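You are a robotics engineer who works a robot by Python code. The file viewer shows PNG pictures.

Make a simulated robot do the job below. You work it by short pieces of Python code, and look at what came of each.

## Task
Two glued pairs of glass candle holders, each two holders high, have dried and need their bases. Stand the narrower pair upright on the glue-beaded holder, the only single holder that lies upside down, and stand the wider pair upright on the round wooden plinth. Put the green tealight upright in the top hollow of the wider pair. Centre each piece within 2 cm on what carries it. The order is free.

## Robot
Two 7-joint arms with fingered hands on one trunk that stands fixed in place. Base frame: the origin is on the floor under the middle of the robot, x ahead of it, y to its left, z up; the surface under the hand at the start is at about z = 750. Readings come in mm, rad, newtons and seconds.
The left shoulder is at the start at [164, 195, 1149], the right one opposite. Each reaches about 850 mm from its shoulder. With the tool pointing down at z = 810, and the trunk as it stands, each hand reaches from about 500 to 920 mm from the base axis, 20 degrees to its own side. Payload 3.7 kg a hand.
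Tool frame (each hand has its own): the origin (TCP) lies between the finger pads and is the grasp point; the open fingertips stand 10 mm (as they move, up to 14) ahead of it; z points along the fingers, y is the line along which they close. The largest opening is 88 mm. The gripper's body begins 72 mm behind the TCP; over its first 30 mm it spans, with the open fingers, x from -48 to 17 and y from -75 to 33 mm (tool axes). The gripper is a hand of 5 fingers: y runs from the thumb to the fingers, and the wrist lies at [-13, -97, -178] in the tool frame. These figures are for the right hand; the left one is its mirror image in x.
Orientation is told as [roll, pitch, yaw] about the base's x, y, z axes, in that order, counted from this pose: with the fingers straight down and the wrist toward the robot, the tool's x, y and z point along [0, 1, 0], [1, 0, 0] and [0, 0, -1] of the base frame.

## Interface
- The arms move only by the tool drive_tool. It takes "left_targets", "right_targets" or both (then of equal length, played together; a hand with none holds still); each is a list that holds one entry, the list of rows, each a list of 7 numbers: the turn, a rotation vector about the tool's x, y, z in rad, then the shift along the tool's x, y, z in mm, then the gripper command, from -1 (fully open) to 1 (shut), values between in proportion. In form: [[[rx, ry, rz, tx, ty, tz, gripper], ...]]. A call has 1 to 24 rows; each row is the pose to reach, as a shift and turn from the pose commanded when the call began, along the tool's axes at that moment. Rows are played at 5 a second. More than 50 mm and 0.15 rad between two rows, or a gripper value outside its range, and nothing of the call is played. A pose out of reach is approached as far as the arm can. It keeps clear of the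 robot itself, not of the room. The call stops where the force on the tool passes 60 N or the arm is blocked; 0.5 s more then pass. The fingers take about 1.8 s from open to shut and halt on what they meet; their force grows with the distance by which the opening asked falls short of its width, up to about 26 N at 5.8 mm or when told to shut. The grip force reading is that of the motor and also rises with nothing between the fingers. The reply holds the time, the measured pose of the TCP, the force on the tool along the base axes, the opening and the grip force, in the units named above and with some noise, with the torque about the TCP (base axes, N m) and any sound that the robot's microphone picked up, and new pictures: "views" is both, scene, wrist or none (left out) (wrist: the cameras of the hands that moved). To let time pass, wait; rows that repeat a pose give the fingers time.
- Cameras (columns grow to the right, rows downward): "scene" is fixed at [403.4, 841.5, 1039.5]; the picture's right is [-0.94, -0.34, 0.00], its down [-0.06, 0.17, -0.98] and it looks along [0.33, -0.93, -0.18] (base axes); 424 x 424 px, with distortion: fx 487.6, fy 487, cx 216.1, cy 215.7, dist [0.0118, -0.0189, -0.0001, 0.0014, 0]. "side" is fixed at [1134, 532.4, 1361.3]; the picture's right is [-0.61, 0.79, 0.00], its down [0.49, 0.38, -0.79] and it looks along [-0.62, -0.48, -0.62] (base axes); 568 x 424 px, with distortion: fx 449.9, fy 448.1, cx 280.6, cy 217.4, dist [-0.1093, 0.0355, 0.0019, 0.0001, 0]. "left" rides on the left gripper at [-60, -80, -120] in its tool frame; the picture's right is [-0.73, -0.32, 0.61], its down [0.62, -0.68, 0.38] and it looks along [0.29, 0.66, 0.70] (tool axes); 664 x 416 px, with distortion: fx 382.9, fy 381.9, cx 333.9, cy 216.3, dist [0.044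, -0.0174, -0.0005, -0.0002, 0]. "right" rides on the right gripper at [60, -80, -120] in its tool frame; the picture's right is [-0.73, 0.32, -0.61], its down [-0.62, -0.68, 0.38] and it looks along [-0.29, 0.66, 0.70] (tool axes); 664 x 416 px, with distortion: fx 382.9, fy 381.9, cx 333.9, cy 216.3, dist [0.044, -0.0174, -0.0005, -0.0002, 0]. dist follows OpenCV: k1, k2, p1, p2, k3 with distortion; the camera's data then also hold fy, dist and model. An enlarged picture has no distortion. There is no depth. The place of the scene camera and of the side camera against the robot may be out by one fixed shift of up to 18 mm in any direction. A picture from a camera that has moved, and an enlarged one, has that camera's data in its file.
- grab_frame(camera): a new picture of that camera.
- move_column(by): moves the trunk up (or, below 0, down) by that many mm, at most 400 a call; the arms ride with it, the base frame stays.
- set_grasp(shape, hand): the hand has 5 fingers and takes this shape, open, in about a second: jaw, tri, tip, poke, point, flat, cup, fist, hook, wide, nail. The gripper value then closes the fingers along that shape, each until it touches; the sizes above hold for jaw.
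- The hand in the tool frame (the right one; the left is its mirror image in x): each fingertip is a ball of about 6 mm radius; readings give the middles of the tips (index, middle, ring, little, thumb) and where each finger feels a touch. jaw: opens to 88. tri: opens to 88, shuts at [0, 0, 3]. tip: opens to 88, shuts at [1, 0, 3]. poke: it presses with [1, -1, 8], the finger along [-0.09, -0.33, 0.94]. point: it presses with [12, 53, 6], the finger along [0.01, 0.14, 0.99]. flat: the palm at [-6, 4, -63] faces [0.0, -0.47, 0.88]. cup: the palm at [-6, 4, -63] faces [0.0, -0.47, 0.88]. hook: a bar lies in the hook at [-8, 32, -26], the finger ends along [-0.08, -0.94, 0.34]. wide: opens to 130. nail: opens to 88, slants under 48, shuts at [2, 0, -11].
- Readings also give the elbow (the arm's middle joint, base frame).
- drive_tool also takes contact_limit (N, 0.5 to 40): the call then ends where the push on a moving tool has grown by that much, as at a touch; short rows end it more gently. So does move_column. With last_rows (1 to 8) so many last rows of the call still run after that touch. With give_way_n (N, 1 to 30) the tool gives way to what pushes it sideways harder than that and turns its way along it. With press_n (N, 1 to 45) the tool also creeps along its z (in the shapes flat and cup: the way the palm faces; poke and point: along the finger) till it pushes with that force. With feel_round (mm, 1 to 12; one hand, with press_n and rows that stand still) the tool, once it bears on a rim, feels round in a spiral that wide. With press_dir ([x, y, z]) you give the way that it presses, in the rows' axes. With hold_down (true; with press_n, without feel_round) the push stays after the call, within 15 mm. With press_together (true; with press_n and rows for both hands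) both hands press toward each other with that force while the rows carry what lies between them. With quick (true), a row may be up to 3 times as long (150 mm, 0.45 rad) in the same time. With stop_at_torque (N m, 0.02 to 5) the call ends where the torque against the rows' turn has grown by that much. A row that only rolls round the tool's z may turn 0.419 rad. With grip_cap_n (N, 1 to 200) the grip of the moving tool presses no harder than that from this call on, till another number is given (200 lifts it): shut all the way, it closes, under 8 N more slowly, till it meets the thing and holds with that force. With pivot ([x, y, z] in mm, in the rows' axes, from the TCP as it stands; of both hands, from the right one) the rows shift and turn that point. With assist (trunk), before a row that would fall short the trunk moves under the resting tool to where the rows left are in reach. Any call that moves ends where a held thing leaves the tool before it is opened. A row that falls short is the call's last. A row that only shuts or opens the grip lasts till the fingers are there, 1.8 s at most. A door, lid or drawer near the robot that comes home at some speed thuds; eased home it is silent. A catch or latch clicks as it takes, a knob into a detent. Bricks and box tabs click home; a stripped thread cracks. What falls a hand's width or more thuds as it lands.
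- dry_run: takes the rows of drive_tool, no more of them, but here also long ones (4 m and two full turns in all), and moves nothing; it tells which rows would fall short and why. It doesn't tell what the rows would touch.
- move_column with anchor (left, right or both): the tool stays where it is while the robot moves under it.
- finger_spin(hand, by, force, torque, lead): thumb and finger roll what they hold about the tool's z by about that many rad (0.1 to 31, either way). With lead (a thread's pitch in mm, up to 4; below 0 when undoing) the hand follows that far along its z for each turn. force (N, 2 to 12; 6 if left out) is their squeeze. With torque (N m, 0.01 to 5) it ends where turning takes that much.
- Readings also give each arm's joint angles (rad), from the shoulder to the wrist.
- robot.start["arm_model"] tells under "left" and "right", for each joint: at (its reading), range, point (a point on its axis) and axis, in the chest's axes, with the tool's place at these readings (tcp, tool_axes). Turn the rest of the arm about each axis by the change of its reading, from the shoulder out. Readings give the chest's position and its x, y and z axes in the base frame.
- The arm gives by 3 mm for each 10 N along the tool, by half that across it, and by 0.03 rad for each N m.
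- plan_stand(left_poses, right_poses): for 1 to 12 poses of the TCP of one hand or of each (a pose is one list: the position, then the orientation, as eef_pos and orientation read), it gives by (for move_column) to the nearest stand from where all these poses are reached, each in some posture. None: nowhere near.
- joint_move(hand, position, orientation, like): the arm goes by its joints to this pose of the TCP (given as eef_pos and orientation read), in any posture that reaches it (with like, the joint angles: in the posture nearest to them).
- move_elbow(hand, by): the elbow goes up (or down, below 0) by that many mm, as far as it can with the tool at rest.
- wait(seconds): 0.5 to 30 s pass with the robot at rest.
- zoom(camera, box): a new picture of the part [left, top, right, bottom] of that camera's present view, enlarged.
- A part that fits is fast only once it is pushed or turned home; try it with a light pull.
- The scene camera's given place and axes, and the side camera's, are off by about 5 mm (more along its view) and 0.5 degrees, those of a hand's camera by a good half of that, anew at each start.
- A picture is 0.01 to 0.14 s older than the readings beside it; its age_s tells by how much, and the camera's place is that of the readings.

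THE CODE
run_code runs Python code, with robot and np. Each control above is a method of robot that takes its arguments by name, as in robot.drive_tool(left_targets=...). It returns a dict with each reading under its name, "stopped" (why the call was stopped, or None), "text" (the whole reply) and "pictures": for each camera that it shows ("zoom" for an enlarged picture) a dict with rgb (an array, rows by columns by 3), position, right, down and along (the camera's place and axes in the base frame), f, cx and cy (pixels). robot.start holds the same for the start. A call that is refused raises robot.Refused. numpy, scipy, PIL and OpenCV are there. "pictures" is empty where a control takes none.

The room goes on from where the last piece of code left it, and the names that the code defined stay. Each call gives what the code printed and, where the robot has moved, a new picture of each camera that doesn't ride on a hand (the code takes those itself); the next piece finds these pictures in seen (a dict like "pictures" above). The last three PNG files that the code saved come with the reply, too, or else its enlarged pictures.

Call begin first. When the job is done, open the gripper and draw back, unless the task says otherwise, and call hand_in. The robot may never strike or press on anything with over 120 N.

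Request:
begin()

```text
The code runs in /workdir/runs/start0.
time: 0.0
left_eef_pos: [508.4, 324.7, 1074.3]
left_orientation: [0.0, 0.0, 0.002]
left_wrist_force: [-0.7, 0.6, 0.1]
left_torque: [0.02, -0.02, -0.03]
left_width: 87.3
left_grip_force: 0.0
left_shape: jaw
left_fingertips: [[-5.2, 49.0, 1.9], [8.9, 50.6, 3.1], [22.7, 50.4, 0.2], [36.0, 47.6, -15.8], [-0.5, -50.4, 1.2]]
left_joint angles: [0.925, 0.979, 0.183, 2.347, 1.154, -2.0, 0.595]
left_elbow: [280.2, 475.0, 1007.9]
right_eef_pos: [585.4, -177.6, 1044.4]
right_orientation: [0.0, 0.001, 0.001]
right_wrist_force: [0.5, 0.2, 0.1]
right_torque: [0.01, -0.01, 0.02]
right_width: 87.8
right_grip_force: 0.1
right_shape: jaw
right_fingertips: [[4.7, 49.8, 1.9], [-8.6, 49.8, 2.4], [-22.7, 50.6, -0.5], [-35.9, 48.2, -16.7], [0.3, -49.5, 0.9]]
right_joint angles: [1.323, 0.682, -0.504, 2.239, 0.826, -2.009, 0.859]
right_elbow: [390.9, -394.6, 1009.4]
trunk travel left (down, up): [-172.0, 244.0]
chest position: [144.1, 0.5, 1157.8]
chest axes: [[0.9235, 0.0, -0.3836], [0.0, 1.0, 0.0], [0.3836, 0.0, 0.9235]]
at 0 s; pictures: scene, side
```

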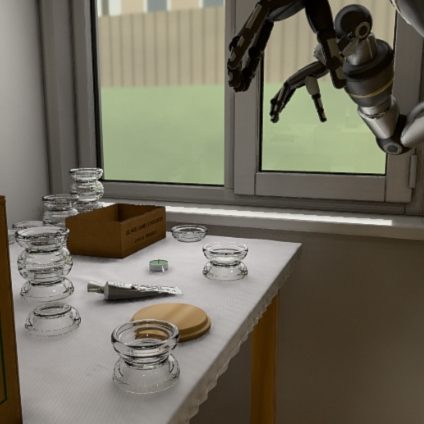

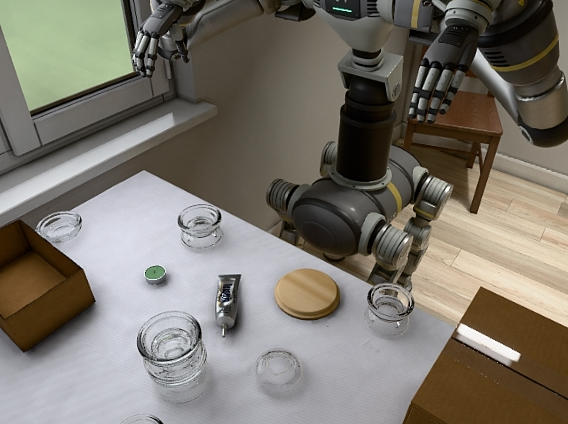

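```python
from PIL import Image
import json
print(robot.start.keys())
print(json.dumps(robot.start['arm_model'],default=str))
def save(p,name,scale=1):
    im=Image.fromarray(np.asarray(p['rgb']).astype('uint8'))
    if scale!=1: im=im.resize((int(im.width*scale),int(im.height*scale)),Image.LANCZOS)
    im.save(name)
L0=robot.grab_frame(camera='left'); R0=robot.grab_frame(camera='right')
print(L0['text'])
for k,v in L0['pictures'].items(): print(k,{a:b for a,b in v.items() if a!='rgb'})
save(L0['pictures']['left'],'l.png',1.5); save(R0['pictures']['right'],'r.png',1.5)
for k,v in robot.start['pictures'].items(): print(k,{a:b for a,b in v.items() if a!='rgb'})
```

```text
dict_keys(['stopped', 'text', 'time', 'left_eef_pos', 'left_orientation', 'left_wrist_force', 'left_torque', 'left_width', 'left_grip_force', 'left_shape', 'left_fingertips', 'left_joint angles', 'left_elbow', 'right_eef_pos', 'right_orientation', 'right_wrist_force', 'right_torque', 'right_width', 'right_grip_force', 'right_shape', 'right_fingertips', 'right_joint angles', 'right_elbow', 'trunk travel left (down, up)', 'chest position', 'chest axes', 'pictures', 'arm_model'])
{"left": {"at": [0.92537, 0.97878, 0.18274, 2.34782, 1.15349, -1.99962, 0.59481], "range": [[-1.15192, 2.96706], [-0.40143, 2.56563], [-2.56563, 2.56563], [0.03491, 2.51327], [-2.86234, 2.86234], [-2.00713, 2.00713], [-3.00197, 3.00197]], "point": [[20.0, 125.0, 0.0], [20.0, 195.0, 0.0], [64.5, 277.8, -33.5], [182.5, 474.2, -85.4], [204.2, 444.0, 10.4], [209.1, 337.5, 190.1], [256.5, 337.5, 162.2]], "axis": [[0.0, -1.0, 0.0], [0.6015, 0.0, 0.7989], [-0.4458, -0.8298, 0.3356], [0.7612, -0.5487, -0.3457], [-0.0232, 0.5096, -0.8601], [-0.284, -0.8282, -0.4831], [-0.8621, 0.0, 0.5067]], "slides": [false, false, false, false, false, false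, false], "tcp": [366.8, 324.9, 63.0], "tool_axes": [[0.0, 1.0, -0.0001], [0.9235, 0.0, 0.3836], [0.3836, -0.0001, -0.9235]]}, "right": {"at": [1.32226, 0.68295, -0.50423, 2.23891, 0.82502, -2.00818, 0.85783], "range": [[-1.15192, 2.96706], [-0.40143, 2.56563], [-2.56563, 2.56563], [0.03491, 2.51327], [-2.86234, 2.86234], [-2.00713, 2.00713], [-3.00197, 3.00197]], "point": [[20.0, -125.0, 0.0], [20.0, -195.0, 0.0], [95.1, -258.0, -19.0], [285.6, -393.8, -40.3], [306.4, -334.3, 40.9], [292.9, -191.2, 192.5], [340.3, -191.2, 164.6]], "axis": [[0.0, -1.0, 0.0], [-0.2459, 0.0, -0.9693], [0.7519, -0.6311, -0.1908], [-0.4167, -0.6792, 0.6042], [-0.0648, 0.6852, 0.7255], [0.3833, -0.6542, 0.652], [0.8621, -0.0001, -0.5068]], "slides": [false, false, false, false, false, false, false], "tcp": [450.5, -178.6, 65.4], "tool_axes": [[0.0002, 1.0, 0.0001], [0.9236, -0.0002, 0.3835], [0.3835, 0.0, -0.9236]]}}
taken
left {'position': array([ 428. ,  265.9, 1194.4]), 'right': array([-0.323 , -0.7258, -0.6073]), 'down': array([-0.6811,  0.6238, -0.3834]), 'along': array([ 0.6572,  0.2898, -0.6959]), 'f': 382.9, 'cx': 333.9, 'cy': 216.3, 'fy': 381.9, 'dist': array([ 0.044 , -0.0174, -0.0005, -0.0002,  0.    ]), 'model': 'radial', 'age_s': 0.104}
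scene {'position': array([ 403.4,  841.5, 1039.5]), 'right': array([-0.9417, -0.3365,  0.    ]), 'down': array([-0.0604,  0.1689, -0.9838]), 'along': array([ 0.331 , -0.9264, -0.1794]), 'f': 487.6, 'cx': 216.1, 'cy': 215.7, 'fy': 487.0, 'dist': array([ 0.0118, -0.0189, -0.0001,  0.0014,  0.    ]), 'model': 'radial', 'age_s': 0.081}
right {'position': array([ 507.7, -118.8, 1163.7]), 'right': array([ 0.3227, -0.7251,  0.6083]), 'down': array([-0.6806, -0.6244, -0.3831]), 'along': array([ 0.6577, -0.2903, -0.6951]), 'f': 382.9, 'cx': 333.9, 'cy': 216.3, 'fy': 381.9, 'dist': array([ 0.044 , -0.0174, -0.0005, -0.0002,  0.    ]), 'model': 'radial', 'age_s': 0.091}
left {'position': array([ 428. ,  265.9, 1194.4]), 'right': array([-0.323 , -0.7258, -0.6073]), 'down': array([-0.6811,  0.6238, -0.3834]), 'along': array([ 0.6572,  0.2898, -0.6959]), 'f': 382.9, 'cx': 333.9, 'cy': 216.3, 'fy': 381.9, 'dist': array([ 0.044 , -0.0174, -0.0005, -0.0002,  0.    ]), 'model': 'radial', 'age_s': 0.104}
side {'position': array([1134. ,  532.4, 1361.3]), 'right': array([-0.6078,  0.7941,  0.    ]), 'down': array([ 0.4916,  0.3763, -0.7854]), 'along': array([-0.6236, -0.4774, -0.619 ]), 'f': 449.9, 'cx': 280.6, 'cy': 217.4, 'fy': 448.1, 'dist': array([-1.093e-01,  3.550e-02,  1.900e-03,  1.000e-04,  0.000e+00]), 'model': 'radial', 'age_s': 0.085}
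at 0 s; pictures: l.png, r.png
```

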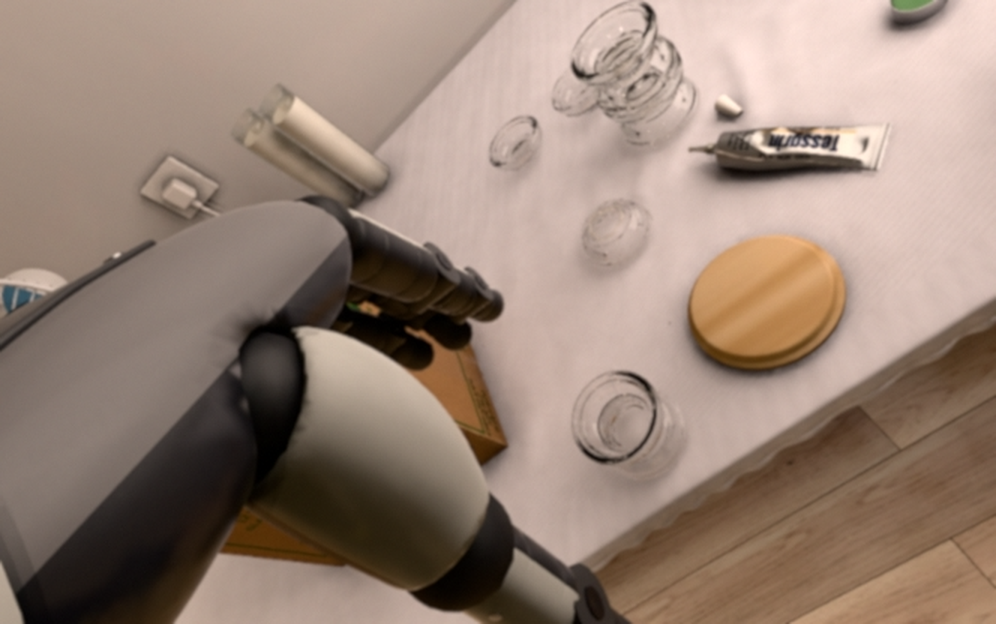

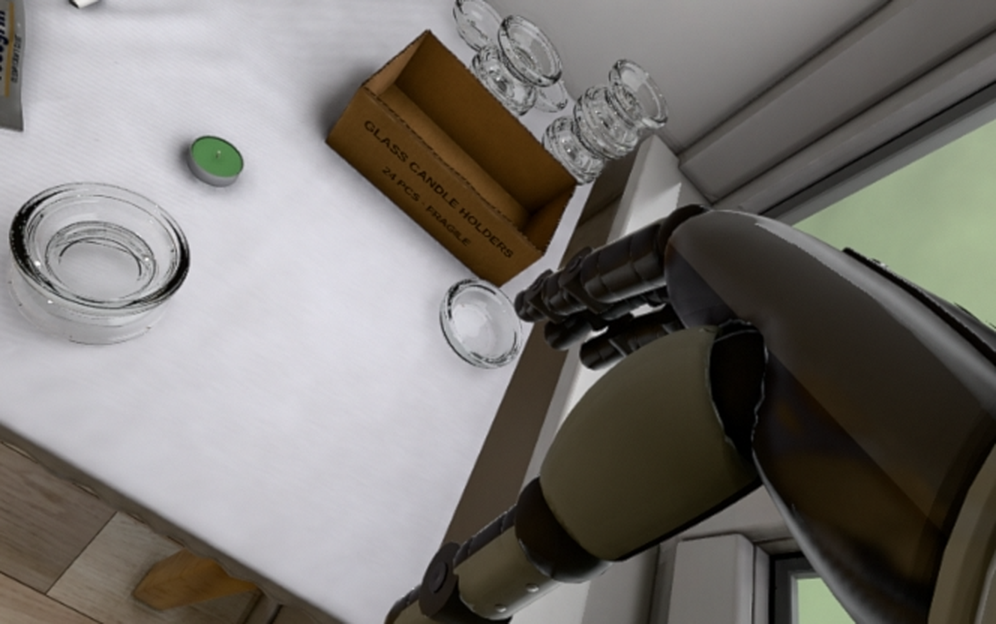

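```python
Z={}
def zoom(cam,box,name=None):
    r=robot.zoom(camera=cam,box=box)
    p=r['pictures']['zoom']
    if name: save(p,name); Z[name]=p
    return p
p=zoom('scene',[0,150,280,424],'z1.png'); print({a:b for a,b in p.items() if a!='rgb'},p['rgb'].shape)
p=zoom('side',[130,180,430,424],'z2.png'); print({a:b for a,b in p.items() if a!='rgb'},p['rgb'].shape)
p=zoom('scene',[0,155,130,345],'z3.png')
```

```text
{'position': array([ 403.4,  841.5, 1039.5]), 'right': array([-0.9417, -0.3365,  0.    ]), 'down': array([-0.0604,  0.1689, -0.9838]), 'along': array([ 0.331 , -0.9264, -0.1794]), 'f': 738.1, 'cx': 327.3, 'cy': 103.9, 'age_s': 0.081} (424, 424, 3)
{'position': array([1134. ,  532.4, 1361.3]), 'right': array([-0.6078,  0.7941,  0.    ]), 'down': array([ 0.4916,  0.3763, -0.7854]), 'along': array([-0.6236, -0.4774, -0.619 ]), 'f': 751.7, 'cx': 285.0, 'cy': 63.6, 'age_s': 0.085} (421, 568, 3)
at 0 s; pictures: z1.png, z2.png, z3.png
```

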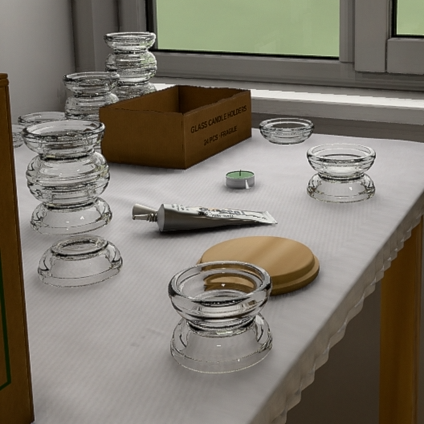

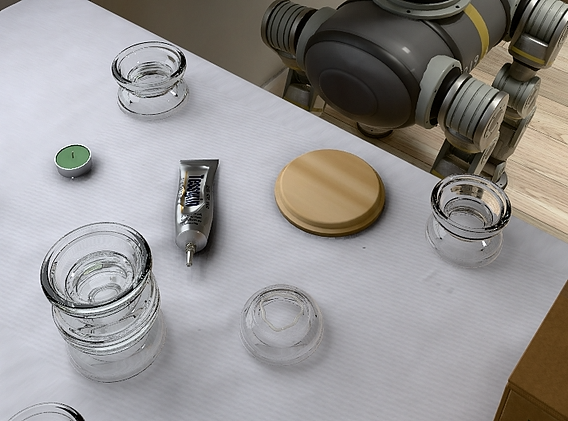

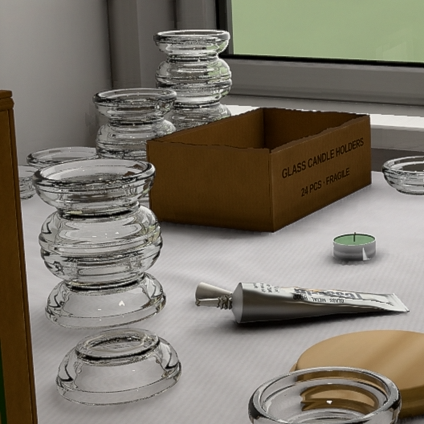

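```python
import cv2
def ray(p,u,v):
    f=p['f']; fy=p.get('fy',f)
    if 'dist' in p and p.get('dist') is not None:
        K=np.array([[f,0,p['cx']],[0,fy,p['cy']],[0,0,1.]])
        x,y=cv2.undistortPoints(np.array([[[u,v]]],float),K,np.array(p['dist'],float))[0,0]
    else:
        x=(u-p['cx'])/f; y=(v-p['cy'])/fy
    d=np.array(p['along'])+x*np.array(p['right'])+y*np.array(p['down'])
    return np.array(p['position'],float),d/np.linalg.norm(d)
def onz(p,u,v,z):
    o,d=ray(p,u,v); return o+d*(z-o[2])/d[2]
def proj(p,P):
    P=np.atleast_2d(np.array(P,float))-np.array(p['position'])
    c=np.stack([P@np.array(p['right']),P@np.array(p['down']),P@np.array(p['along'])],1)
    x=c[:,0]/c[:,2]; y=c[:,1]/c[:,2]
    if p.get('dist') is not None:
        k1,k2,p1,p2,k3=p['dist']; r2=x*x+y*y; g=1+k1*r2+k2*r2**2+k3*r2**3
        x,y=x*g+2*p1*x*y+p2*(r2+2*x*x), y*g+p1*(r2+2*y*y)+2*p2*x*y
    return np.stack([p['f']*x+p['cx'],p.get('fy',p['f'])*y+p['cy']],1)
def tri(*obs):
    A=np.zeros((3,3)); b=np.zeros(3); rs=[]
    for p,u,v in obs:
        o,d=ray(p,u,v); M=np.eye(3)-np.outer(d,d); A+=M; b+=M@o; rs.append((o,M))
    X=np.linalg.solve(A,b)
    return X,[float(np.linalg.norm(M@(X-o))) for o,M in rs]
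def mosaic(ps,name,scale=1):
    ims=[np.asarray(p['rgb']).astype('uint8') for p in ps]
    H=max(i.shape[0] for i in ims)
    ims=[np.pad(i,((0,H-i.shape[0]),(0,0),(0,0))) for i in ims]
    save({'rgb':np.hstack(ims)},name,scale)
A_sc=zoom('scene',[100,308,190,398]); A_sd=zoom('side',[345,274,435,342])
B_sc=zoom('scene',[188,224,262,298]); B_sd=zoom('side',[155,193,245,261])
G_sc=zoom('scene',[15,280,90,355]); G_sd=zoom('side',[233,338,323,406])
mosaic([A_sc,A_sd],'A.png');mosaic([B_sc,B_sd],'B.png');mosaic([G_sc,G_sd],'G.png')
print(A_sc['rgb'].shape,A_sd['rgb'].shape)
```

```text
(424, 424, 3) (421, 568, 3)
at 0 s; pictures: A.png, B.png, G.png
```

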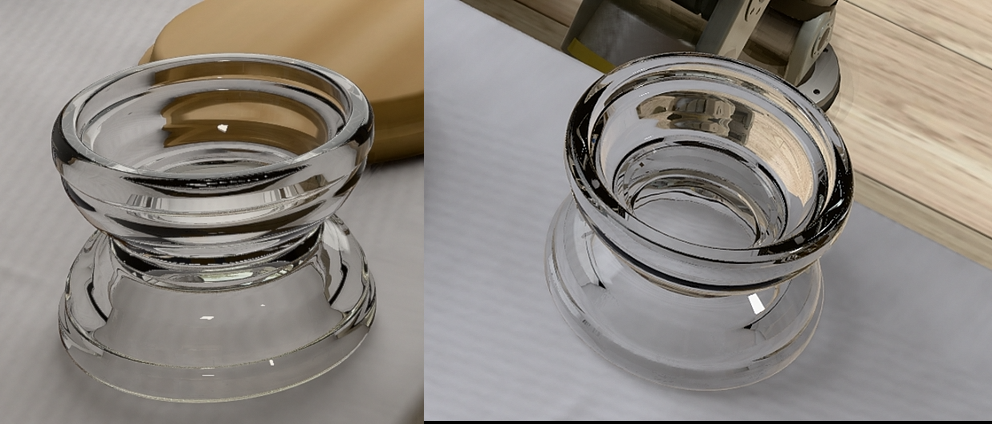

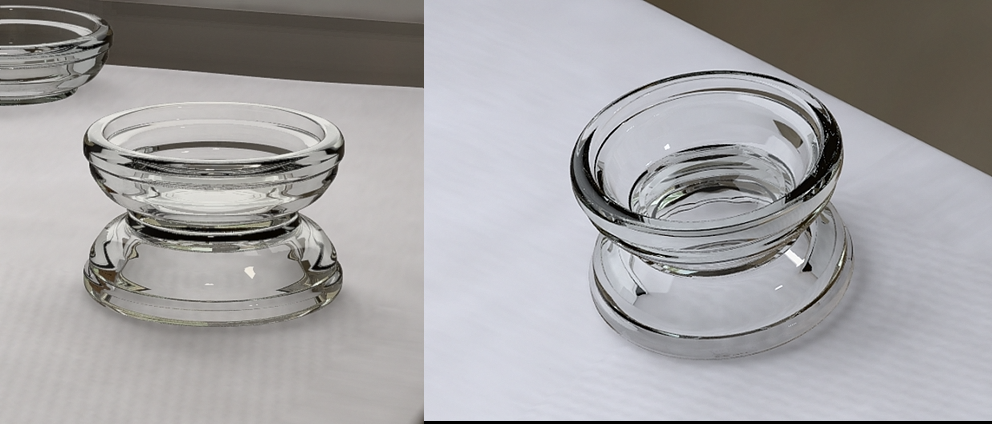

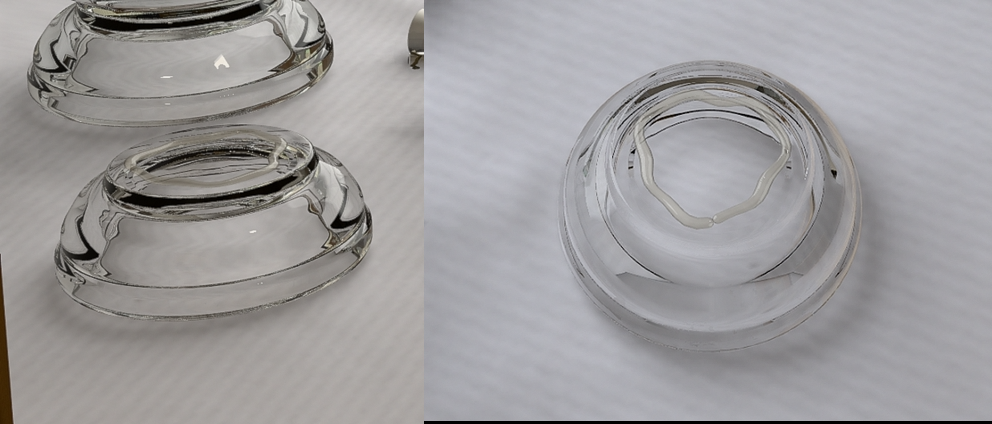

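```python
def sz(p,X,px): return px*np.dot(X-p['position'],p['along'])/p['f']
def ang_w(p,X,a,b):
    o,d1=ray(p,*a);o,d2=ray(p,*b); t=np.arccos(d1@d2); return 2*np.linalg.norm(X-o)*np.sin(t/2)
X,e=tri((A_sc,213,122),(A_sd,285,156)); print('A top',X,e,ang_w(A_sc,X,(52,140),(374,120)),ang_w(A_sd,X,(141,140),(429,180)))
X,e=tri((A_sc,217,322),(A_sd,261,278)); print('A bot',X,e,ang_w(A_sc,X,(57,322),(378,305)),ang_w(A_sd,X,(120,260),(401,290)))
X,e=tri((B_sc,214,135),(B_sd,283,153)); print('B top',X,e,ang_w(B_sc,X,(83,145),(345,145)),ang_w(B_sd,X,(146,175),(420,145)))
X,e=tri((B_sc,213,288),(B_sd,297,272)); print('B bot',X,e,ang_w(B_sc,X,(83,280),(343,280)),ang_w(B_sd,X,(165,280),(430,255)))
X,e=tri((G_sc,209,165),(G_sd,287,160)); print('G top',X,e,ang_w(G_sc,X,(103,180),(315,155)))
X,e=tri((G_sc,214,262),(G_sd,286,228)); print('G bot',X,e,ang_w(G_sc,X,(54,275),(373,235)),ang_w(G_sd,X,(133,215),(438,215)))
P_sc=zoom('scene',[120,280,220,380]); P_sd=zoom('side',[260,258,355,329])
T_sc=zoom('scene',[135,243,181,289]); T_sd=zoom('side',[125,252,185,297])
mosaic([P_sc,P_sd],'P.png');mosaic([T_sc,T_sd],'T.png')
```

```text
A top [648.4917311  383.61174014 814.00193665] [3.622956993710884, 3.6229569937110067] 75.45352134666668 74.36811211820259
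A bot [647.9128096  384.78660408 763.55157594] [3.947567090689224, 3.947567090689198] 76.4013078021457 75.70655598017183
B top [686.78820161  -9.03436964 817.3481118 ] [3.163142744573661, 3.1631427445734506] 86.38373728497459 86.12173240708952
B bot [686.76059673 -10.64875828 765.20841516] [4.216068710501252, 4.216068710501159] 86.76540763375772 86.36335425531477
G top [838.38823312 303.1797774  788.74787516] [3.6216881118889, 3.621688111888726] 50.14383637190097
G bot [839.39167269 303.3650325  762.42298595] [2.831906317318785, 2.831906317318813] 76.04479520989797 75.8234919939523
at 0 s; pictures: P.png, T.png
```

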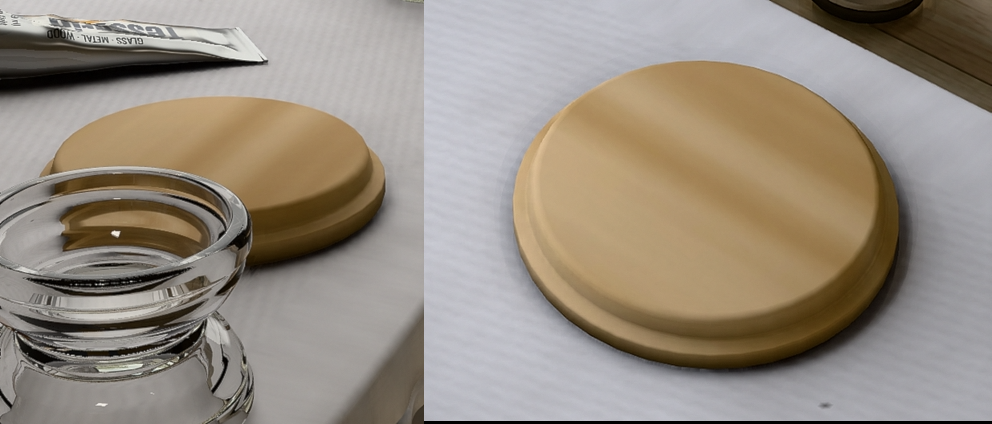

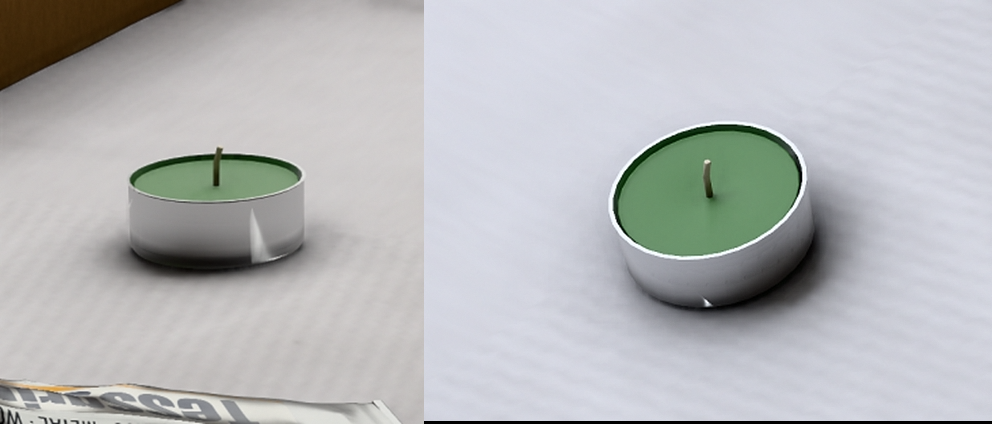

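```python
X,e=tri((P_sc,211,153),(P_sd,283,190)); print('P top',X,e,ang_w(P_sc,X,(52,165),(371,153)),ang_w(P_sd,X,(108,190),(458,190)))
X,e=tri((T_sc,216,185),(T_sd,286,197)); print('T wick base',X,e,ang_w(T_sc,X,(128,180),(305,178)))
X,e=tri((T_sc,220,148),(T_sd,283,161)); print('T wick tip',X,e)
X,e=tri((T_sc,216,178),(T_sd,284,190)); print('T top',X,e)
X,e=tri((T_sc,217,244),(T_sd,296,243)); print('T bot',X,e)
T_r=zoom('right',[110,75,180,135]); B_r=zoom('right',[0,110,150,240])
A_l=zoom('left',[365,235,475,330]); P_l=zoom('left',[450,145,575,255]); G_l=zoom('left',[370,120,450,190])
mosaic([T_r,B_r],'r.png'); mosaic([A_l,P_l,G_l],'l.png')
print([p['rgb'].shape for p in (T_r,B_r,A_l,P_l,G_l)])
```

```text
P top [683.6288916  246.84092944 777.53574477] [2.677692073645662, 2.6776920736454124] 105.68865489031427 103.35574558265778
T wick base [820.08114376   5.32587775 778.41412244] [3.7298322021222927, 3.729832202122307] 37.52105506938705
T wick tip [818.82372534   5.1866884  786.89021171] [4.006953352925305, 4.0069533529255015]
T top [820.04938165   5.12330011 780.01917708] [3.8645303601692116, 3.864530360169265]
T bot [820.20819294   5.05549807 765.3051864 ] [3.8068005285827318, 3.8068005285827593]
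[(415, 664, 3), (415, 664, 3), (415, 664, 3), (415, 664, 3), (415, 664, 3)]
at 0 s; pictures: r.png, l.png
```

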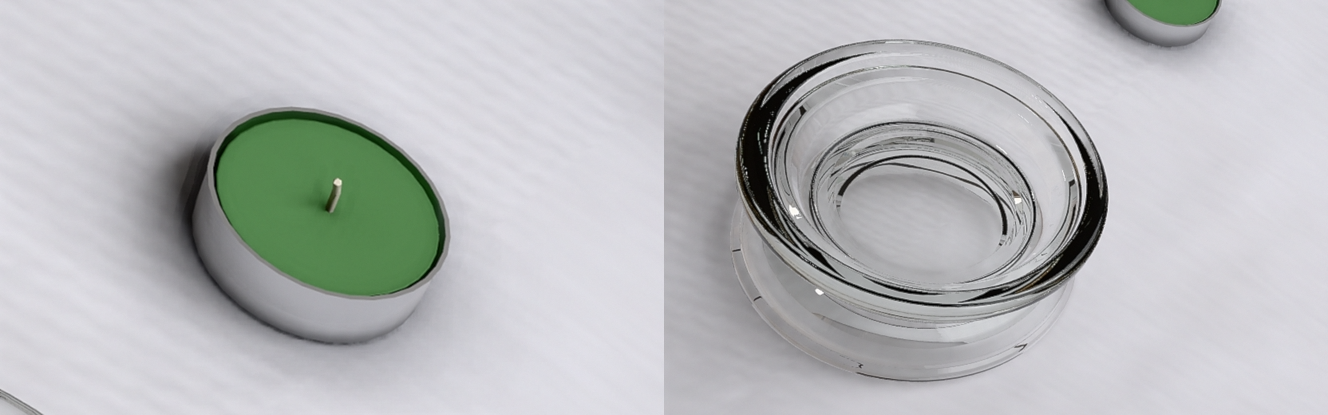

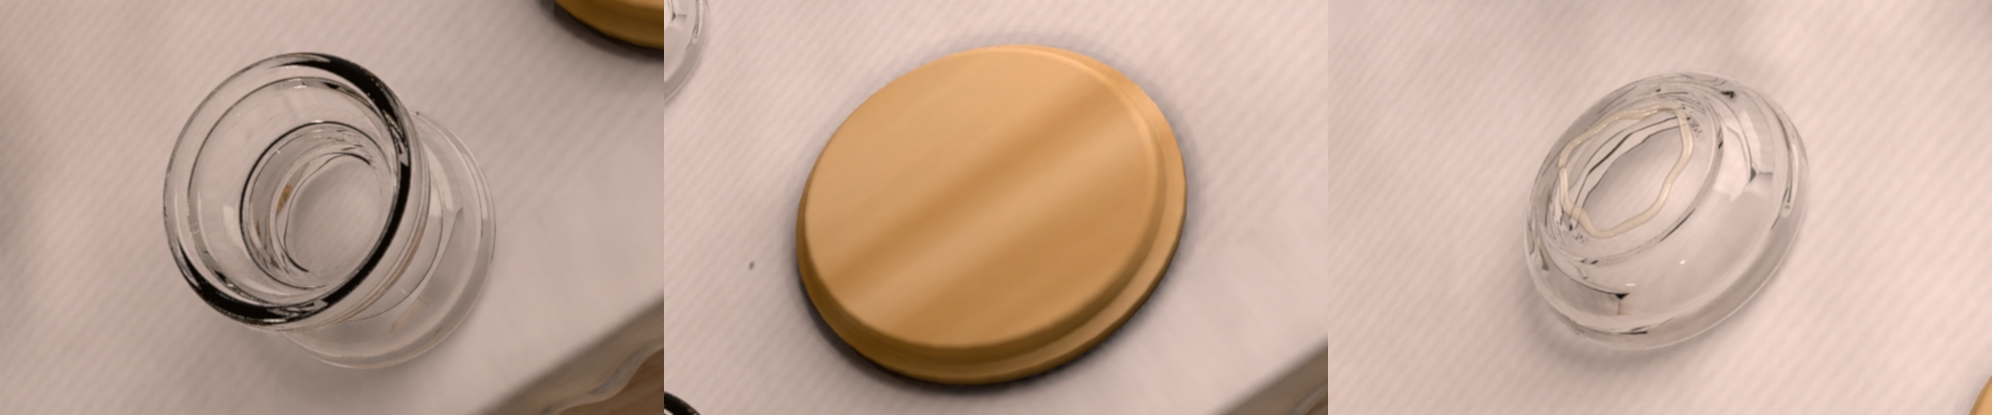

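```python
T_l=zoom('left',[580,0,650,44]); save(T_l,'t.png')
for z in (760,765,770,778): print('T',z,onz(T_r,331,210,z))
for z in (800,805,810,815): print('B',z,onz(B_r,922-664,172,z), ' A',onz(A_l,292,190,z))
for z in (765,770,775): print('P',z,onz(P_l,981-664,197,z))
for z in (775,780,785): print('G',z,onz(G_l,1627-1328,172,z))
```

```text
T 760 [826.25876267  -8.0832886  760.        ]
T 765 [822.31327391  -9.4545632  765.        ]
T 770 [818.36778515 -10.82583781 770.        ]
T 778 [812.05500313 -13.01987717 778.        ]
B 800 [689.03672397 -18.88066014 800.        ]  A [644.18508565 376.22801784 800.        ]
B 805 [686.54378028 -20.25431068 805.        ]  A [641.44440252 374.82933607 805.        ]
B 810 [684.05083659 -21.62796121 810.        ]  A [638.70371938 373.4306543  810.        ]
B 815 [681.5578929  -23.00161174 815.        ]  A [635.96303625 372.03197253 815.        ]
P 765 [674.26852877 234.98819551 765.        ]
P 770 [671.40093994 235.34813734 770.        ]
P 775 [668.53335111 235.70807918 775.        ]
G 775 [834.56872166 292.61176929 775.        ]
G 780 [829.72169351 292.2933171  780.        ]
G 785 [824.87466535 291.97486492 785.        ]
at 0 s; pictures: t.png
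```

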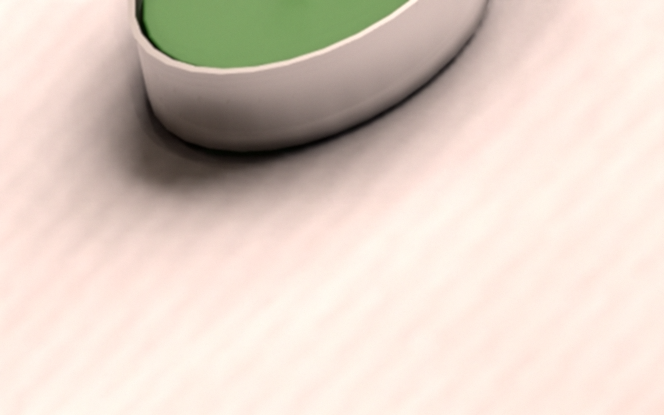

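```python
from scipy.spatial.transform import Rotation as Rot
sc=robot.start['pictures']['scene']; sd=robot.start['pictures']['side']
print('stack top',tri((sc,42,235),(sd,169,337)))
print('box', [onz(sd,480,287,z) for z in (850,900,950)],[onz(sd,412,402,z) for z in (850,900,950)])
print('box sc',tri((sc,4,196),(sd,412,402)),tri((sc,4,196),(sd,480,287)))
R0m=np.array([[0,1,0],[1,0,0],[0,0,-1.]]).T
def Rof(rpy): return Rot.from_euler('xyz',rpy).as_matrix()@R0m
def rpyof(R): return Rot.from_matrix(R@R0m.T).as_euler('xyz')
S={'last':robot.start,'grip':{'left':-1.,'right':-1.}}
def pose(h): r=S['last']; return np.array(r[h+'_eef_pos'],float),Rof(r[h+'_orientation'])
def rows_to(h,pos=None,rpy=None,grip=None,step=25,astep=0.08,hold=0,n=None):
    p0,Ra=pose(h)
    p1=p0 if pos is None else np.array(pos,float)
    Rb=Ra if rpy is None else Rof(rpy)
    rv=Rot.from_matrix(Ra.T@Rb).as_rotvec(); t=Ra.T@(p1-p0)
    g=S['grip'][h] if grip is None else grip
    if n is None: n=int(max(1,np.ceil(np.linalg.norm(t)/step),np.ceil(np.linalg.norm(rv)/astep)))
    n=min(n,24-hold)
    rows=[[*map(float,rv*s),*map(float,t*s),float(g)] for s in np.arange(1,n+1)/n]
    return rows+[rows[-1]]*hold
def show(r,h):
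    print('t',r.get('time'),'stopped',r['stopped'],'pos',r[h+'_eef_pos'],'rpy',r[h+'_orientation'],'F',r[h+'_wrist_force'],'Tq',r[h+'_torque'],'w',r[h+'_width'],'gf',r[h+'_grip_force'],'elbow',r[h+'_elbow'])
    known=('time','left_','right_','trunk travel','chest')
    for l in r['text'].split('\n'):
        if not l.startswith(known) or ('touch' in l and l.startswith(h)): print('   >',l)
def go(h,pos=None,rpy=None,grip=None,step=25,astep=0.08,hold=0,n=None,**kw):
    rows=rows_to(h,pos,rpy,grip,step,astep,hold,n)
    r=robot.drive_tool(**{h+'_targets':[rows]},**kw)
    if grip is not None: S['grip'][h]=grip
    S['last']=r; show(r,h); return r
def dry(h,pos,rpy):
    r=robot.dry_run(**{h+'_targets':[rows_to(h,pos,rpy,step=45,astep=0.14)]}); print(h,pos,rpy,r['text'][:600])
dry('left',[641,374,795],[0,0,0]); dry('left',[833,292,825],[0,0,0]); dry('left',[833,292,900],[0,0,0]); dry('left',[833,292,900],[0,0,0.3])
dry('right',[686,-20,795],[0,0,0]); dry('right',[673,235,815],[0,0,0]);dry('right',[673,235,815],[0,0,0.5]); dry('right',[822,-9,760],[0,0,0])
dry('left',[686,-20,795],[0,0,0]); dry('left',[822,-9,760],[0,0,0])
```

```text
stack top (array([936.47246531, 194.81041718, 866.55964503]), [4.737662727271894, 4.737662727271714])
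box [array([569.16754557, 492.7305718 , 850.        ]), array([624.40248146, 496.60984309, 900.        ]), array([679.63741735, 500.48911438, 950.        ])] [array([812.20258144, 488.97661838, 850.        ]), array([843.67113401, 493.22298857, 900.        ]), array([875.13968657, 497.46935877, 950.        ])]
box sc (array([825.50328929, 461.39414999, 943.50156066]), [51.19663431525164, 51.19663431525167]) (array([718.27639467, 504.82532819, 981.84081021]), [2.897886912500326, 2.8978869125001427])
left [641, 374, 795] [0, 0, 0] every row is in reach
left fingertips at the last pose, as now bent (base frame): [[690.0, 369.0, 793.0], [691.0, 383.0, 792.0], [691.0, 397.0, 795.0], [689.0, 410.0, 811.0], [591.0, 374.0, 794.0]]
left [833, 292, 825] [0, 0, 0] every row is in reach
left fingertips at the last pose, as now bent (base frame): [[881.0, 287.0, 823.0], [882.0, 301.0, 822.0], [882.0, 315.0, 825.0], [881.0, 328.0, 841.0], [782.0, 292.0, 824.0]]
left [833, 292, 900] [0, 0, 0] every row is in reach
left fingertips at the last pose, as now bent (base frame): [[881.0, 287.0, 898.0], [882.0, 301.0, 897.0], [882.0, 315.0, 900.0], [881.0, 328.0, 916.0], [782.0, 292.0, 899.0]]
left [833, 292, 900] [0, 0, 0.3] every row is in reach
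left fingertips at the last pose, as now bent (base frame): [[881.0, 301.0, 898.0], [878.0, 315.0, 897.0], [873.0, 328.0, 900.0], [868.0, 340.0, 916.0], [785.0, 277.0, 899.0]]
right [686, -20, 795] [0, 0, 0] every row is in reach
right fingertips at the last pose, as now bent (base frame): [[736.0, -16.0, 793.0], [737.0, -30.0, 792.0], [737.0, -44.0, 795.0], [735.0, -57.0, 811.0], [637.0, -21.0, 794.0]]
right [673, 235, 815] [0, 0, 0] every row is in reach
right fingertips at the last pose, as now bent (base frame): [[723.0, 239.0, 813.0], [724.0, 225.0, 812.0], [724.0, 211.0, 815.0], [722.0, 198.0, 831.0], [624.0, 234.0, 814.0]]
right [673, 235, 815] [0, 0, 0.5] every row is in reach
right fingertips at the last pose, as now bent (base frame): [[715.0, 262.0, 813.0], [723.0, 250.0, 812.0], [729.0, 238.0, 815.0], [734.0, 225.0, 831.0], [631.0, 210.0, 814.0]]
right [822, -9, 760] [0, 0, 0] every row is in reach
right fingertips at the last pose, as now bent (base frame): [[872.0, -5.0, 758.0], [873.0, -19.0, 757.0], [873.0, -33.0, 760.0], [871.0, -46.0, 776.0], [773.0, -10.0, 759.0]]
left [686, -20, 795] [0, 0, 0] every row is in reach
left fingertips at the last pose, as now bent (base frame): [[734.0, -25.0, 793.0], [735.0, -11.0, 792.0], [735.0, 3.0, 795.0], [733.0, 16.0, 811.0], [635.0, -20.0, 794.0]]
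left [822, -9, 760] [0, 0, 0] every row is in reach
left fingertips at the last pose, as now bent (base frame): [[870.0, -14.0, 758.0], [871.0, 0.0, 757.0], [871.0, 14.0, 760.0], [869.0, 27.0, 776.0], [771.0, -9.0, 759.0]]
at 0 s; pictures: scene, side
```

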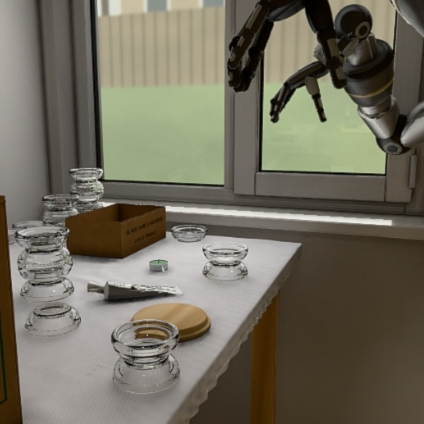

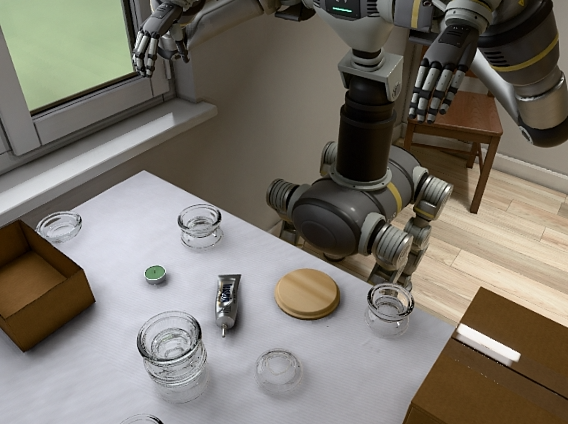

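```python
r=robot.set_grasp(shape='wide',hand='left'); S['last']=r; print(r['text'])
r=go('left',[620,345,940],[0,0,0])
for g in (-1,-0.7,-0.5,-0.3,-0.1,0.1):
    r=go('left',grip=g,hold=1); print(g,r['left_fingertips'])
r=go('left',grip=-0.7,hold=1,views='wrist')
L1=r['pictures']['left']; save(L1,'l.png',1.5)
```

```text
time: 0.9
left_eef_pos: [508.4, 324.8, 1074.3]
left_orientation: [0.0, 0.0, 0.002]
left_wrist_force: [0.7, 0.1, -0.5]
left_torque: [0.03, 0.03, 0.02]
left_width: 126.8
left_grip_force: 0.0
left_shape: wide
left_fingertips: [[-4.8, 69.0, -10.0], [8.9, 69.0, -9.3], [22.2, 68.1, -10.9], [36.9, 61.8, -27.7], [0.5, -68.8, -10.9]]
left_joint angles: [0.925, 0.979, 0.183, 2.347, 1.154, -2.0, 0.595]
left_elbow: [280.2, 475.0, 1007.9]
right_eef_pos: [585.4, -177.6, 1044.4]
right_orientation: [0.0, 0.001, 0.001]
right_wrist_force: [-0.3, 0.9, -0.7]
right_torque: [0.0, -0.01, 0.01]
right_width: 87.8
right_grip_force: 0.1
right_shape: jaw
right_fingertips: [[4.7, 49.8, 1.9], [-8.6, 49.8, 2.4], [-22.7, 50.6, -0.5], [-35.9, 48.2, -16.7], [0.3, -49.5, 0.9]]
right_joint angles: [1.323, 0.682, -0.504, 2.239, 0.826, -2.009, 0.859]
right_elbow: [390.9, -394.6, 1009.4]
trunk travel left (down, up): [-172.0, 244.0]
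chest position: [144.1, 0.5, 1157.8]
chest axes: [[0.9235, 0.0, -0.3836], [0.0, 1.0, 0.0], [0.3836, 0.0, 0.9235]]
t 3.0 stopped None pos [620.7, 345.5, 939.6] rpy [0.0, 0.0, 0.002] F [0.9, -0.4, 0.6] Tq [0.02, 0.03, -0.02] w 129.9 gf 0.1 elbow [267.6, 464.2, 984.6]
   > left joints allow a turn about the tool's z of: [3.316, -2.443]
t 3.5 stopped None pos [620.6, 345.5, 939.7] rpy [0.0, 0.0, 0.002] F [0.6, 0.2, -0.5] Tq [0.02, 0.0, 0.0] w 129.9 gf 0.0 elbow [267.6, 464.2, 984.6]
   > left joints allow a turn about the tool's z of: [3.316, -2.443]
-1 [[-6.0, 70.3, -11.9], [9.1, 70.9, -11.6], [22.7, 70.2, -14.5], [38.0, 63.8, -30.9], [0.4, -70.8, -12.9]]
t 5.1 stopped None pos [620.6, 345.5, 939.7] rpy [0.0, 0.0, 0.002] F [-0.6, -0.4, 0.7] Tq [-0.01, 0.01, 0.02] w 108.9 gf 0.0 elbow [267.6, 464.2, 984.6]
   > left joints allow a turn about the tool's z of: [3.316, -2.443]
-0.7 [[-5.2, 61.5, -4.3], [9.0, 61.4, -3.6], [23.2, 62.4, -5.9], [36.2, 56.0, -22.2], [-0.2, -62.6, -5.1]]
t 6.5 stopped None pos [620.6, 345.5, 939.7] rpy [0.0, 0.0, 0.002] F [0.4, -0.2, -0.3] Tq [0.01, 0.01, -0.01] w 95.7 gf 0.0 elbow [267.6, 464.2, 984.6]
   > left joints allow a turn about the tool's z of: [3.316, -2.443]
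-0.5 [[-4.5, 54.3, 0.3], [9.2, 54.6, 1.4], [22.9, 55.5, -2.7], [35.5, 51.3, -19.5], [-0.1, -54.6, -1.0]]
t 7.8 stopped None pos [620.5, 345.5, 939.7] rpy [0.0, 0.0, 0.002] F [-0.3, 0.5, -1.1] Tq [0.0, 0.0, -0.01] w 81.3 gf 0.0 elbow [267.6, 464.2, 984.6]
   > left joints allow a turn about the tool's z of: [3.316, -2.443]
-0.3 [[-4.8, 43.4, 3.9], [8.4, 48.2, 2.7], [23.0, 48.1, -0.9], [34.7, 45.0, -14.7], [0.0, -49.3, 1.9]]
t 9.1 stopped None pos [620.6, 345.5, 939.7] rpy [0.0, 0.0, 0.002] F [-0.2, -0.3, -0.7] Tq [0.0, -0.02, 0.01] w 72.0 gf 0.1 elbow [267.6, 464.2, 984.6]
   > left joints allow a turn about the tool's z of: [3.316, -2.443]
-0.1 [[-5.4, 40.8, 3.8], [9.5, 41.6, 3.1], [23.1, 41.6, -0.1], [36.1, 43.3, -12.8], [0.6, -41.0, 2.5]]
t 10.3 stopped None pos [620.6, 345.5, 939.7] rpy [0.0, 0.0, 0.002] F [0.4, 0.2, -0.8] Tq [0.01, 0.01, 0.01] w 61.2 gf 0.1 elbow [267.6, 464.2, 984.6]
   > left joints allow a turn about the tool's z of: [3.316, -2.443]
0.1 [[-5.2, 35.2, 2.9], [8.5, 34.2, 3.2], [22.6, 35.6, 0.9], [35.6, 37.2, -11.7], [-0.1, -36.0, 2.8]]
t 15.7 stopped None pos [620.6, 345.5, 939.7] rpy [0.0, 0.0, 0.002] F [0.3, 0.0, -0.2] Tq [-0.01, -0.02, -0.01] w 104.7 gf 0.1 elbow [267.6, 464.2, 984.6]
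   > left joints allow a turn about the tool's z of: [3.316, -2.443]
at 16 s; pictures: scene, side, l.png
```

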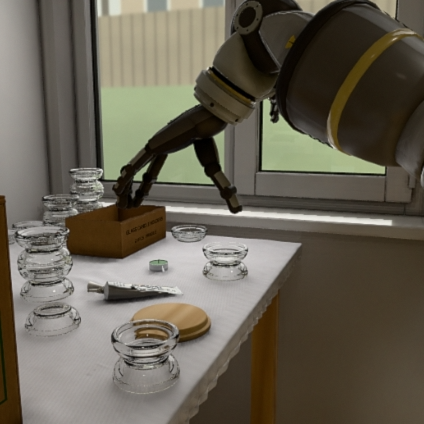

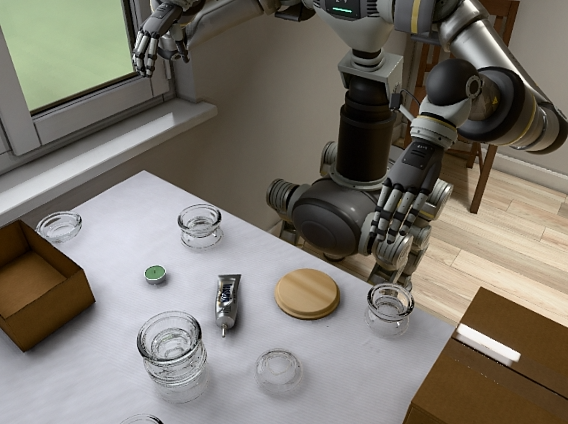

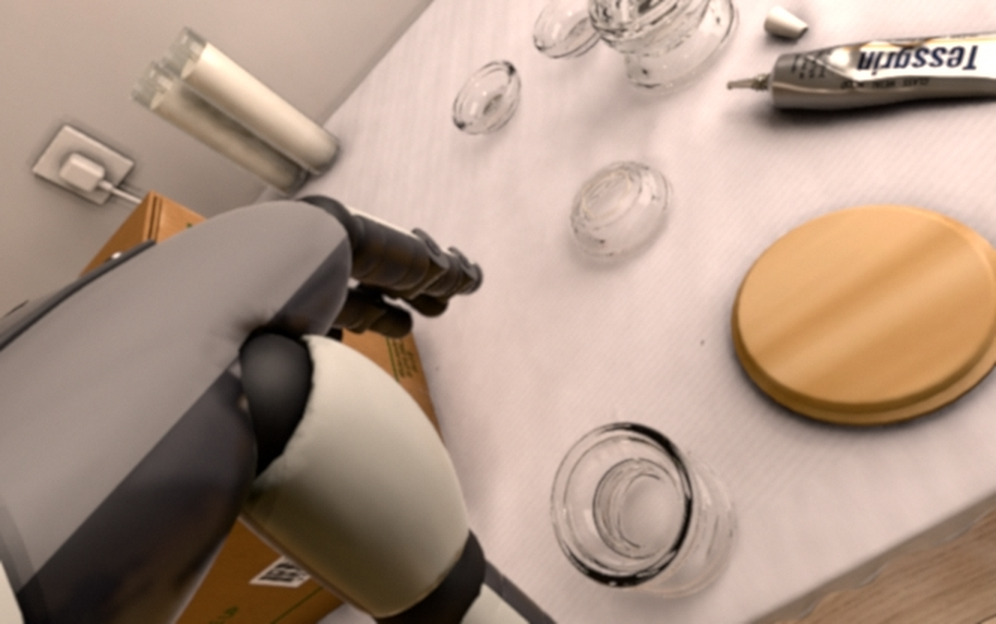

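```python
def zat(cam,pic,X,half_mm,name=None):
    u,v=proj(pic,X)[0]; d=np.dot(np.array(X)-pic['position'],pic['along']); h=half_mm*pic['f']/d
    H,W=pic['rgb'].shape[:2]
    box=[max(0,u-h),max(0,v-h),min(W,u+h),min(H,v+h)]
    return zoom(cam,[int(b) for b in box],name)
A_l1=zat('left',L1,[641,374,785],52,'a.png'); G_l1=zat('left',L1,[833,292,768],48,'g.png'); P_l1=zoom('left',[455,130,664,290],'p.png')
```

```text
at 16 s; pictures: a.png, g.png, p.png
```

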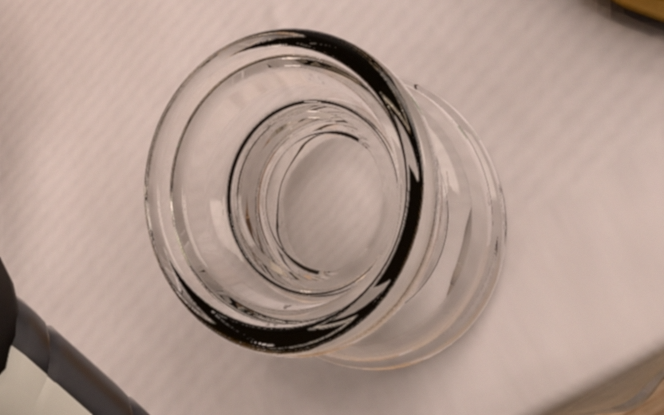

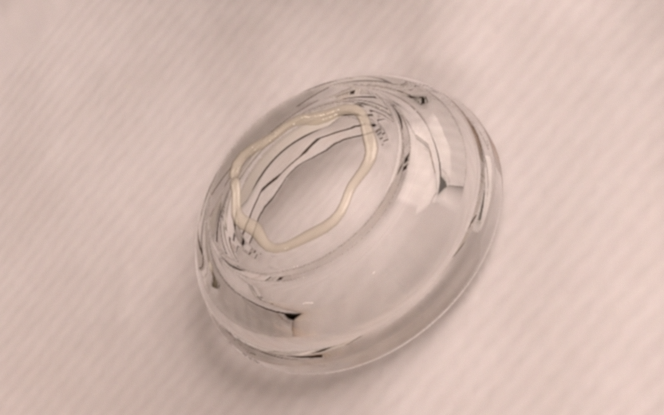

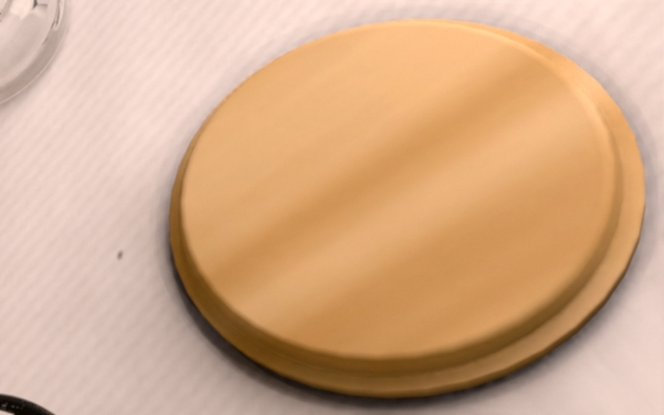

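```python
from scipy.optimize import least_squares
def fitc(obs,x0,fixz=None,fixr=None):
    def unpack(q):
        q=list(q); x,y=q[:2]; i=2
        if fixz is None: z=q[i]; i+=1
        else: z=fixz
        r=q[i] if fixr is None else fixr
        return x,y,z,r
    def res(q):
        x,y,z,r=unpack(q)
        return [np.hypot(*(onz(p,u,v,z)[:2]-[x,y]))-r for p,pts in obs for u,v in pts]
    q0=list(x0[:2])+([x0[2]] if fixz is None else [])+([x0[3]] if fixr is None else [])
    s=least_squares(res,q0); return np.round(unpack(s.x),1),round(float(np.sqrt(np.mean(s.fun**2))),2)
def draw(p,circs,name=None):
    im=np.ascontiguousarray(p['rgb']).astype('uint8').copy()
    th=np.linspace(0,2*np.pi,73)
    for i,(x,y,z,r) in enumerate(circs):
        uv=proj(p,np.stack([x+r*np.cos(th),y+r*np.sin(th),z+0*th],1))
        for u,v in uv: cv2.circle(im,(int(round(u)),int(round(v))),1,[(255,0,0),(0,0,255),(0,170,0),(255,0,255)][i%4],-1)
    if name: save({'rgb':im},name)
    return {'rgb':im}
print('speck',tri((P_l,752-664,266),(P_l1,120,255)))
a0=[(164,205),(178,140),(225,80),(300,52),(370,75),(412,130),(415,200),(370,285),(270,326),(200,295)]
a1=[(144,190),(160,115),(210,55),(295,28),(370,57),(415,125),(423,200),(395,285),(340,338),(280,355),(200,320),(160,260)]
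print('A top',fitc([(A_l,a0),(A_l1,a1)],[641,374,803,37]),fitc([(A_l1,a1)],[641,374,803,37],fixr=37.5))
ab0=[(417,112),(470,155),(496,230),(470,310),(420,355),(360,368),(300,348)]
ab1=[(416,86),(470,125),(500,180),(507,230),(485,305),(440,353),(380,370),(330,360)]
print('A bot',fitc([(A_l,ab0),(A_l1,ab1)],[641,374,753,37]),fitc([(A_l1,ab1)],[641,374,753,37],fixr=37.5))
print('G bead',tri((G_l,1627-1328,170),(G_l1,304,177)))
print('P top',tri((P_l,981-664,197),(P_l1,399,190)))
mosaic([draw(A_l1,[(641,374,803,37.5),(641,374,752,37.5)]),draw(G_l1,[(833,292,779,25),(833,292,752,37.5)]),draw(P_l1,[(673,235,767,52),(673,235,752,57)])],'o.png')
```

```text
speck (array([741.98328251, 307.85651621, 708.52331595]), [0.3695091732421193, 0.36950917324214155])
A top (array([652.2, 380.9, 791.9,  38.8]), 1.17) (array([648.2, 377.8, 803.4,  37.5]), 0.48)
A bot (array([650.4, 380.1, 742.1,  39.1]), 0.43) (array([645.5, 376.2, 757.7,  37.5]), 0.13)
G bead (array([800.16056864, 290.81282502, 811.94570164]), [1.038534648526127, 1.038534648526191])
P top (array([672.29981542, 234.99785511, 768.96370669]), [0.3746842123157667, 0.37468421231578086])
at 16 s; pictures: o.png
```

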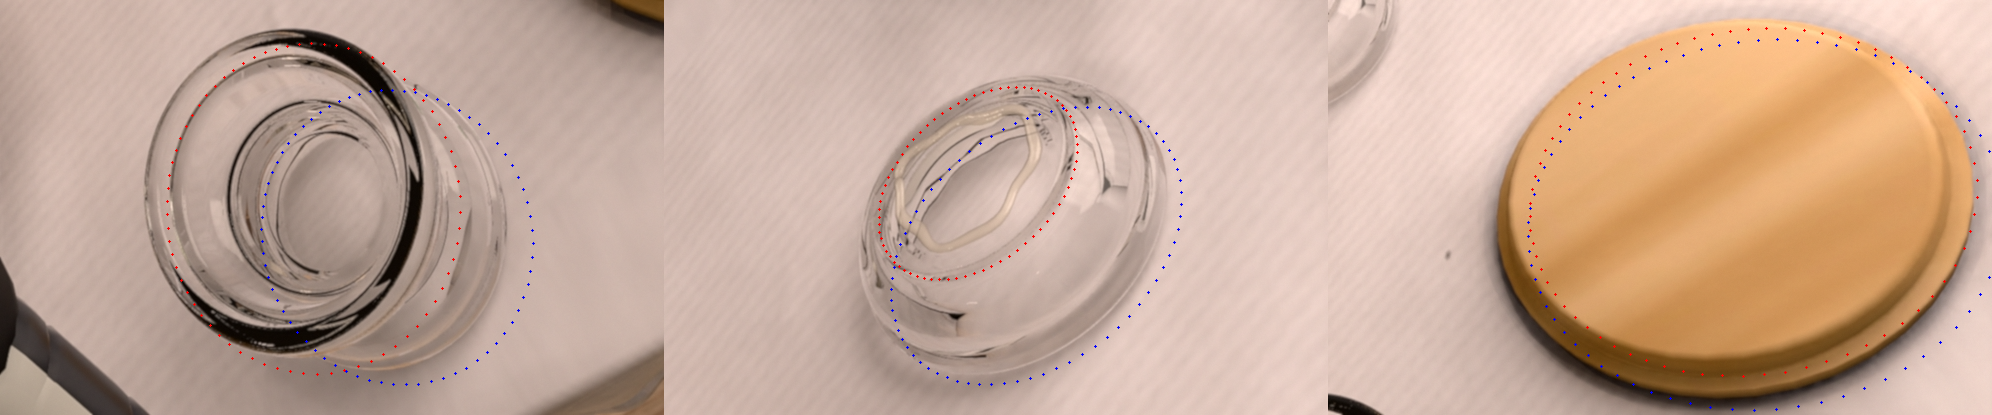

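```python
r=go('left',[646,375,850],[0,0,0],hold=2,views='both')
L2=r['pictures']['left']
def tips(h,r=None):
    r=r or S['last']; p=np.array(r[h+'_eef_pos']); R=Rof(r[h+'_orientation']); return p+np.array(r[h+'_fingertips'])@R.T
def mark(p,pts,col=(255,0,0)):
    im=np.ascontiguousarray(p['rgb']).astype('uint8').copy()
    for X in pts:
        u,v=proj(p,X)[0]; cv2.drawMarker(im,(int(round(u)),int(round(v))),col,cv2.MARKER_CROSS,9,1)
    q=dict(p); q['rgb']=im; return q
tp=tips('left'); print(tp); tpA=tp.copy()
h_sc=zat('scene',sc,[648,384,830],90); h_sd=zat('side',sd,[648,384,830],80)
mosaic([mark(h_sc,tp),mark(h_sd,tp)],'h.png',1.6)
A_l2=zat('left',L2,[646,375,790],55,'a.png')
save(mark(L2,tp),'l.png',1.5)
```

```text
t 17.1 stopped None pos [646.3, 372.8, 849.9] rpy [0.0, 0.0, 0.002] F [0.2, -0.1, -0.3] Tq [0.01, 0.03, 0.01] w 104.7 gf 0.1 elbow [255.0, 452.9, 958.1]
   > left joints allow a turn about the tool's z of: [3.142, -1.396]
[[705.40888179 368.41820892 852.8       ]
 [707.98287661 381.42338292 853.        ]
 [708.75387503 395.92495392 855.5       ]
 [703.52768545 409.01452772 873.9       ]
 [585.1009224  372.27760088 854.4       ]]
at 17 s; pictures: scene, side, h.png, a.png, l.png
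```

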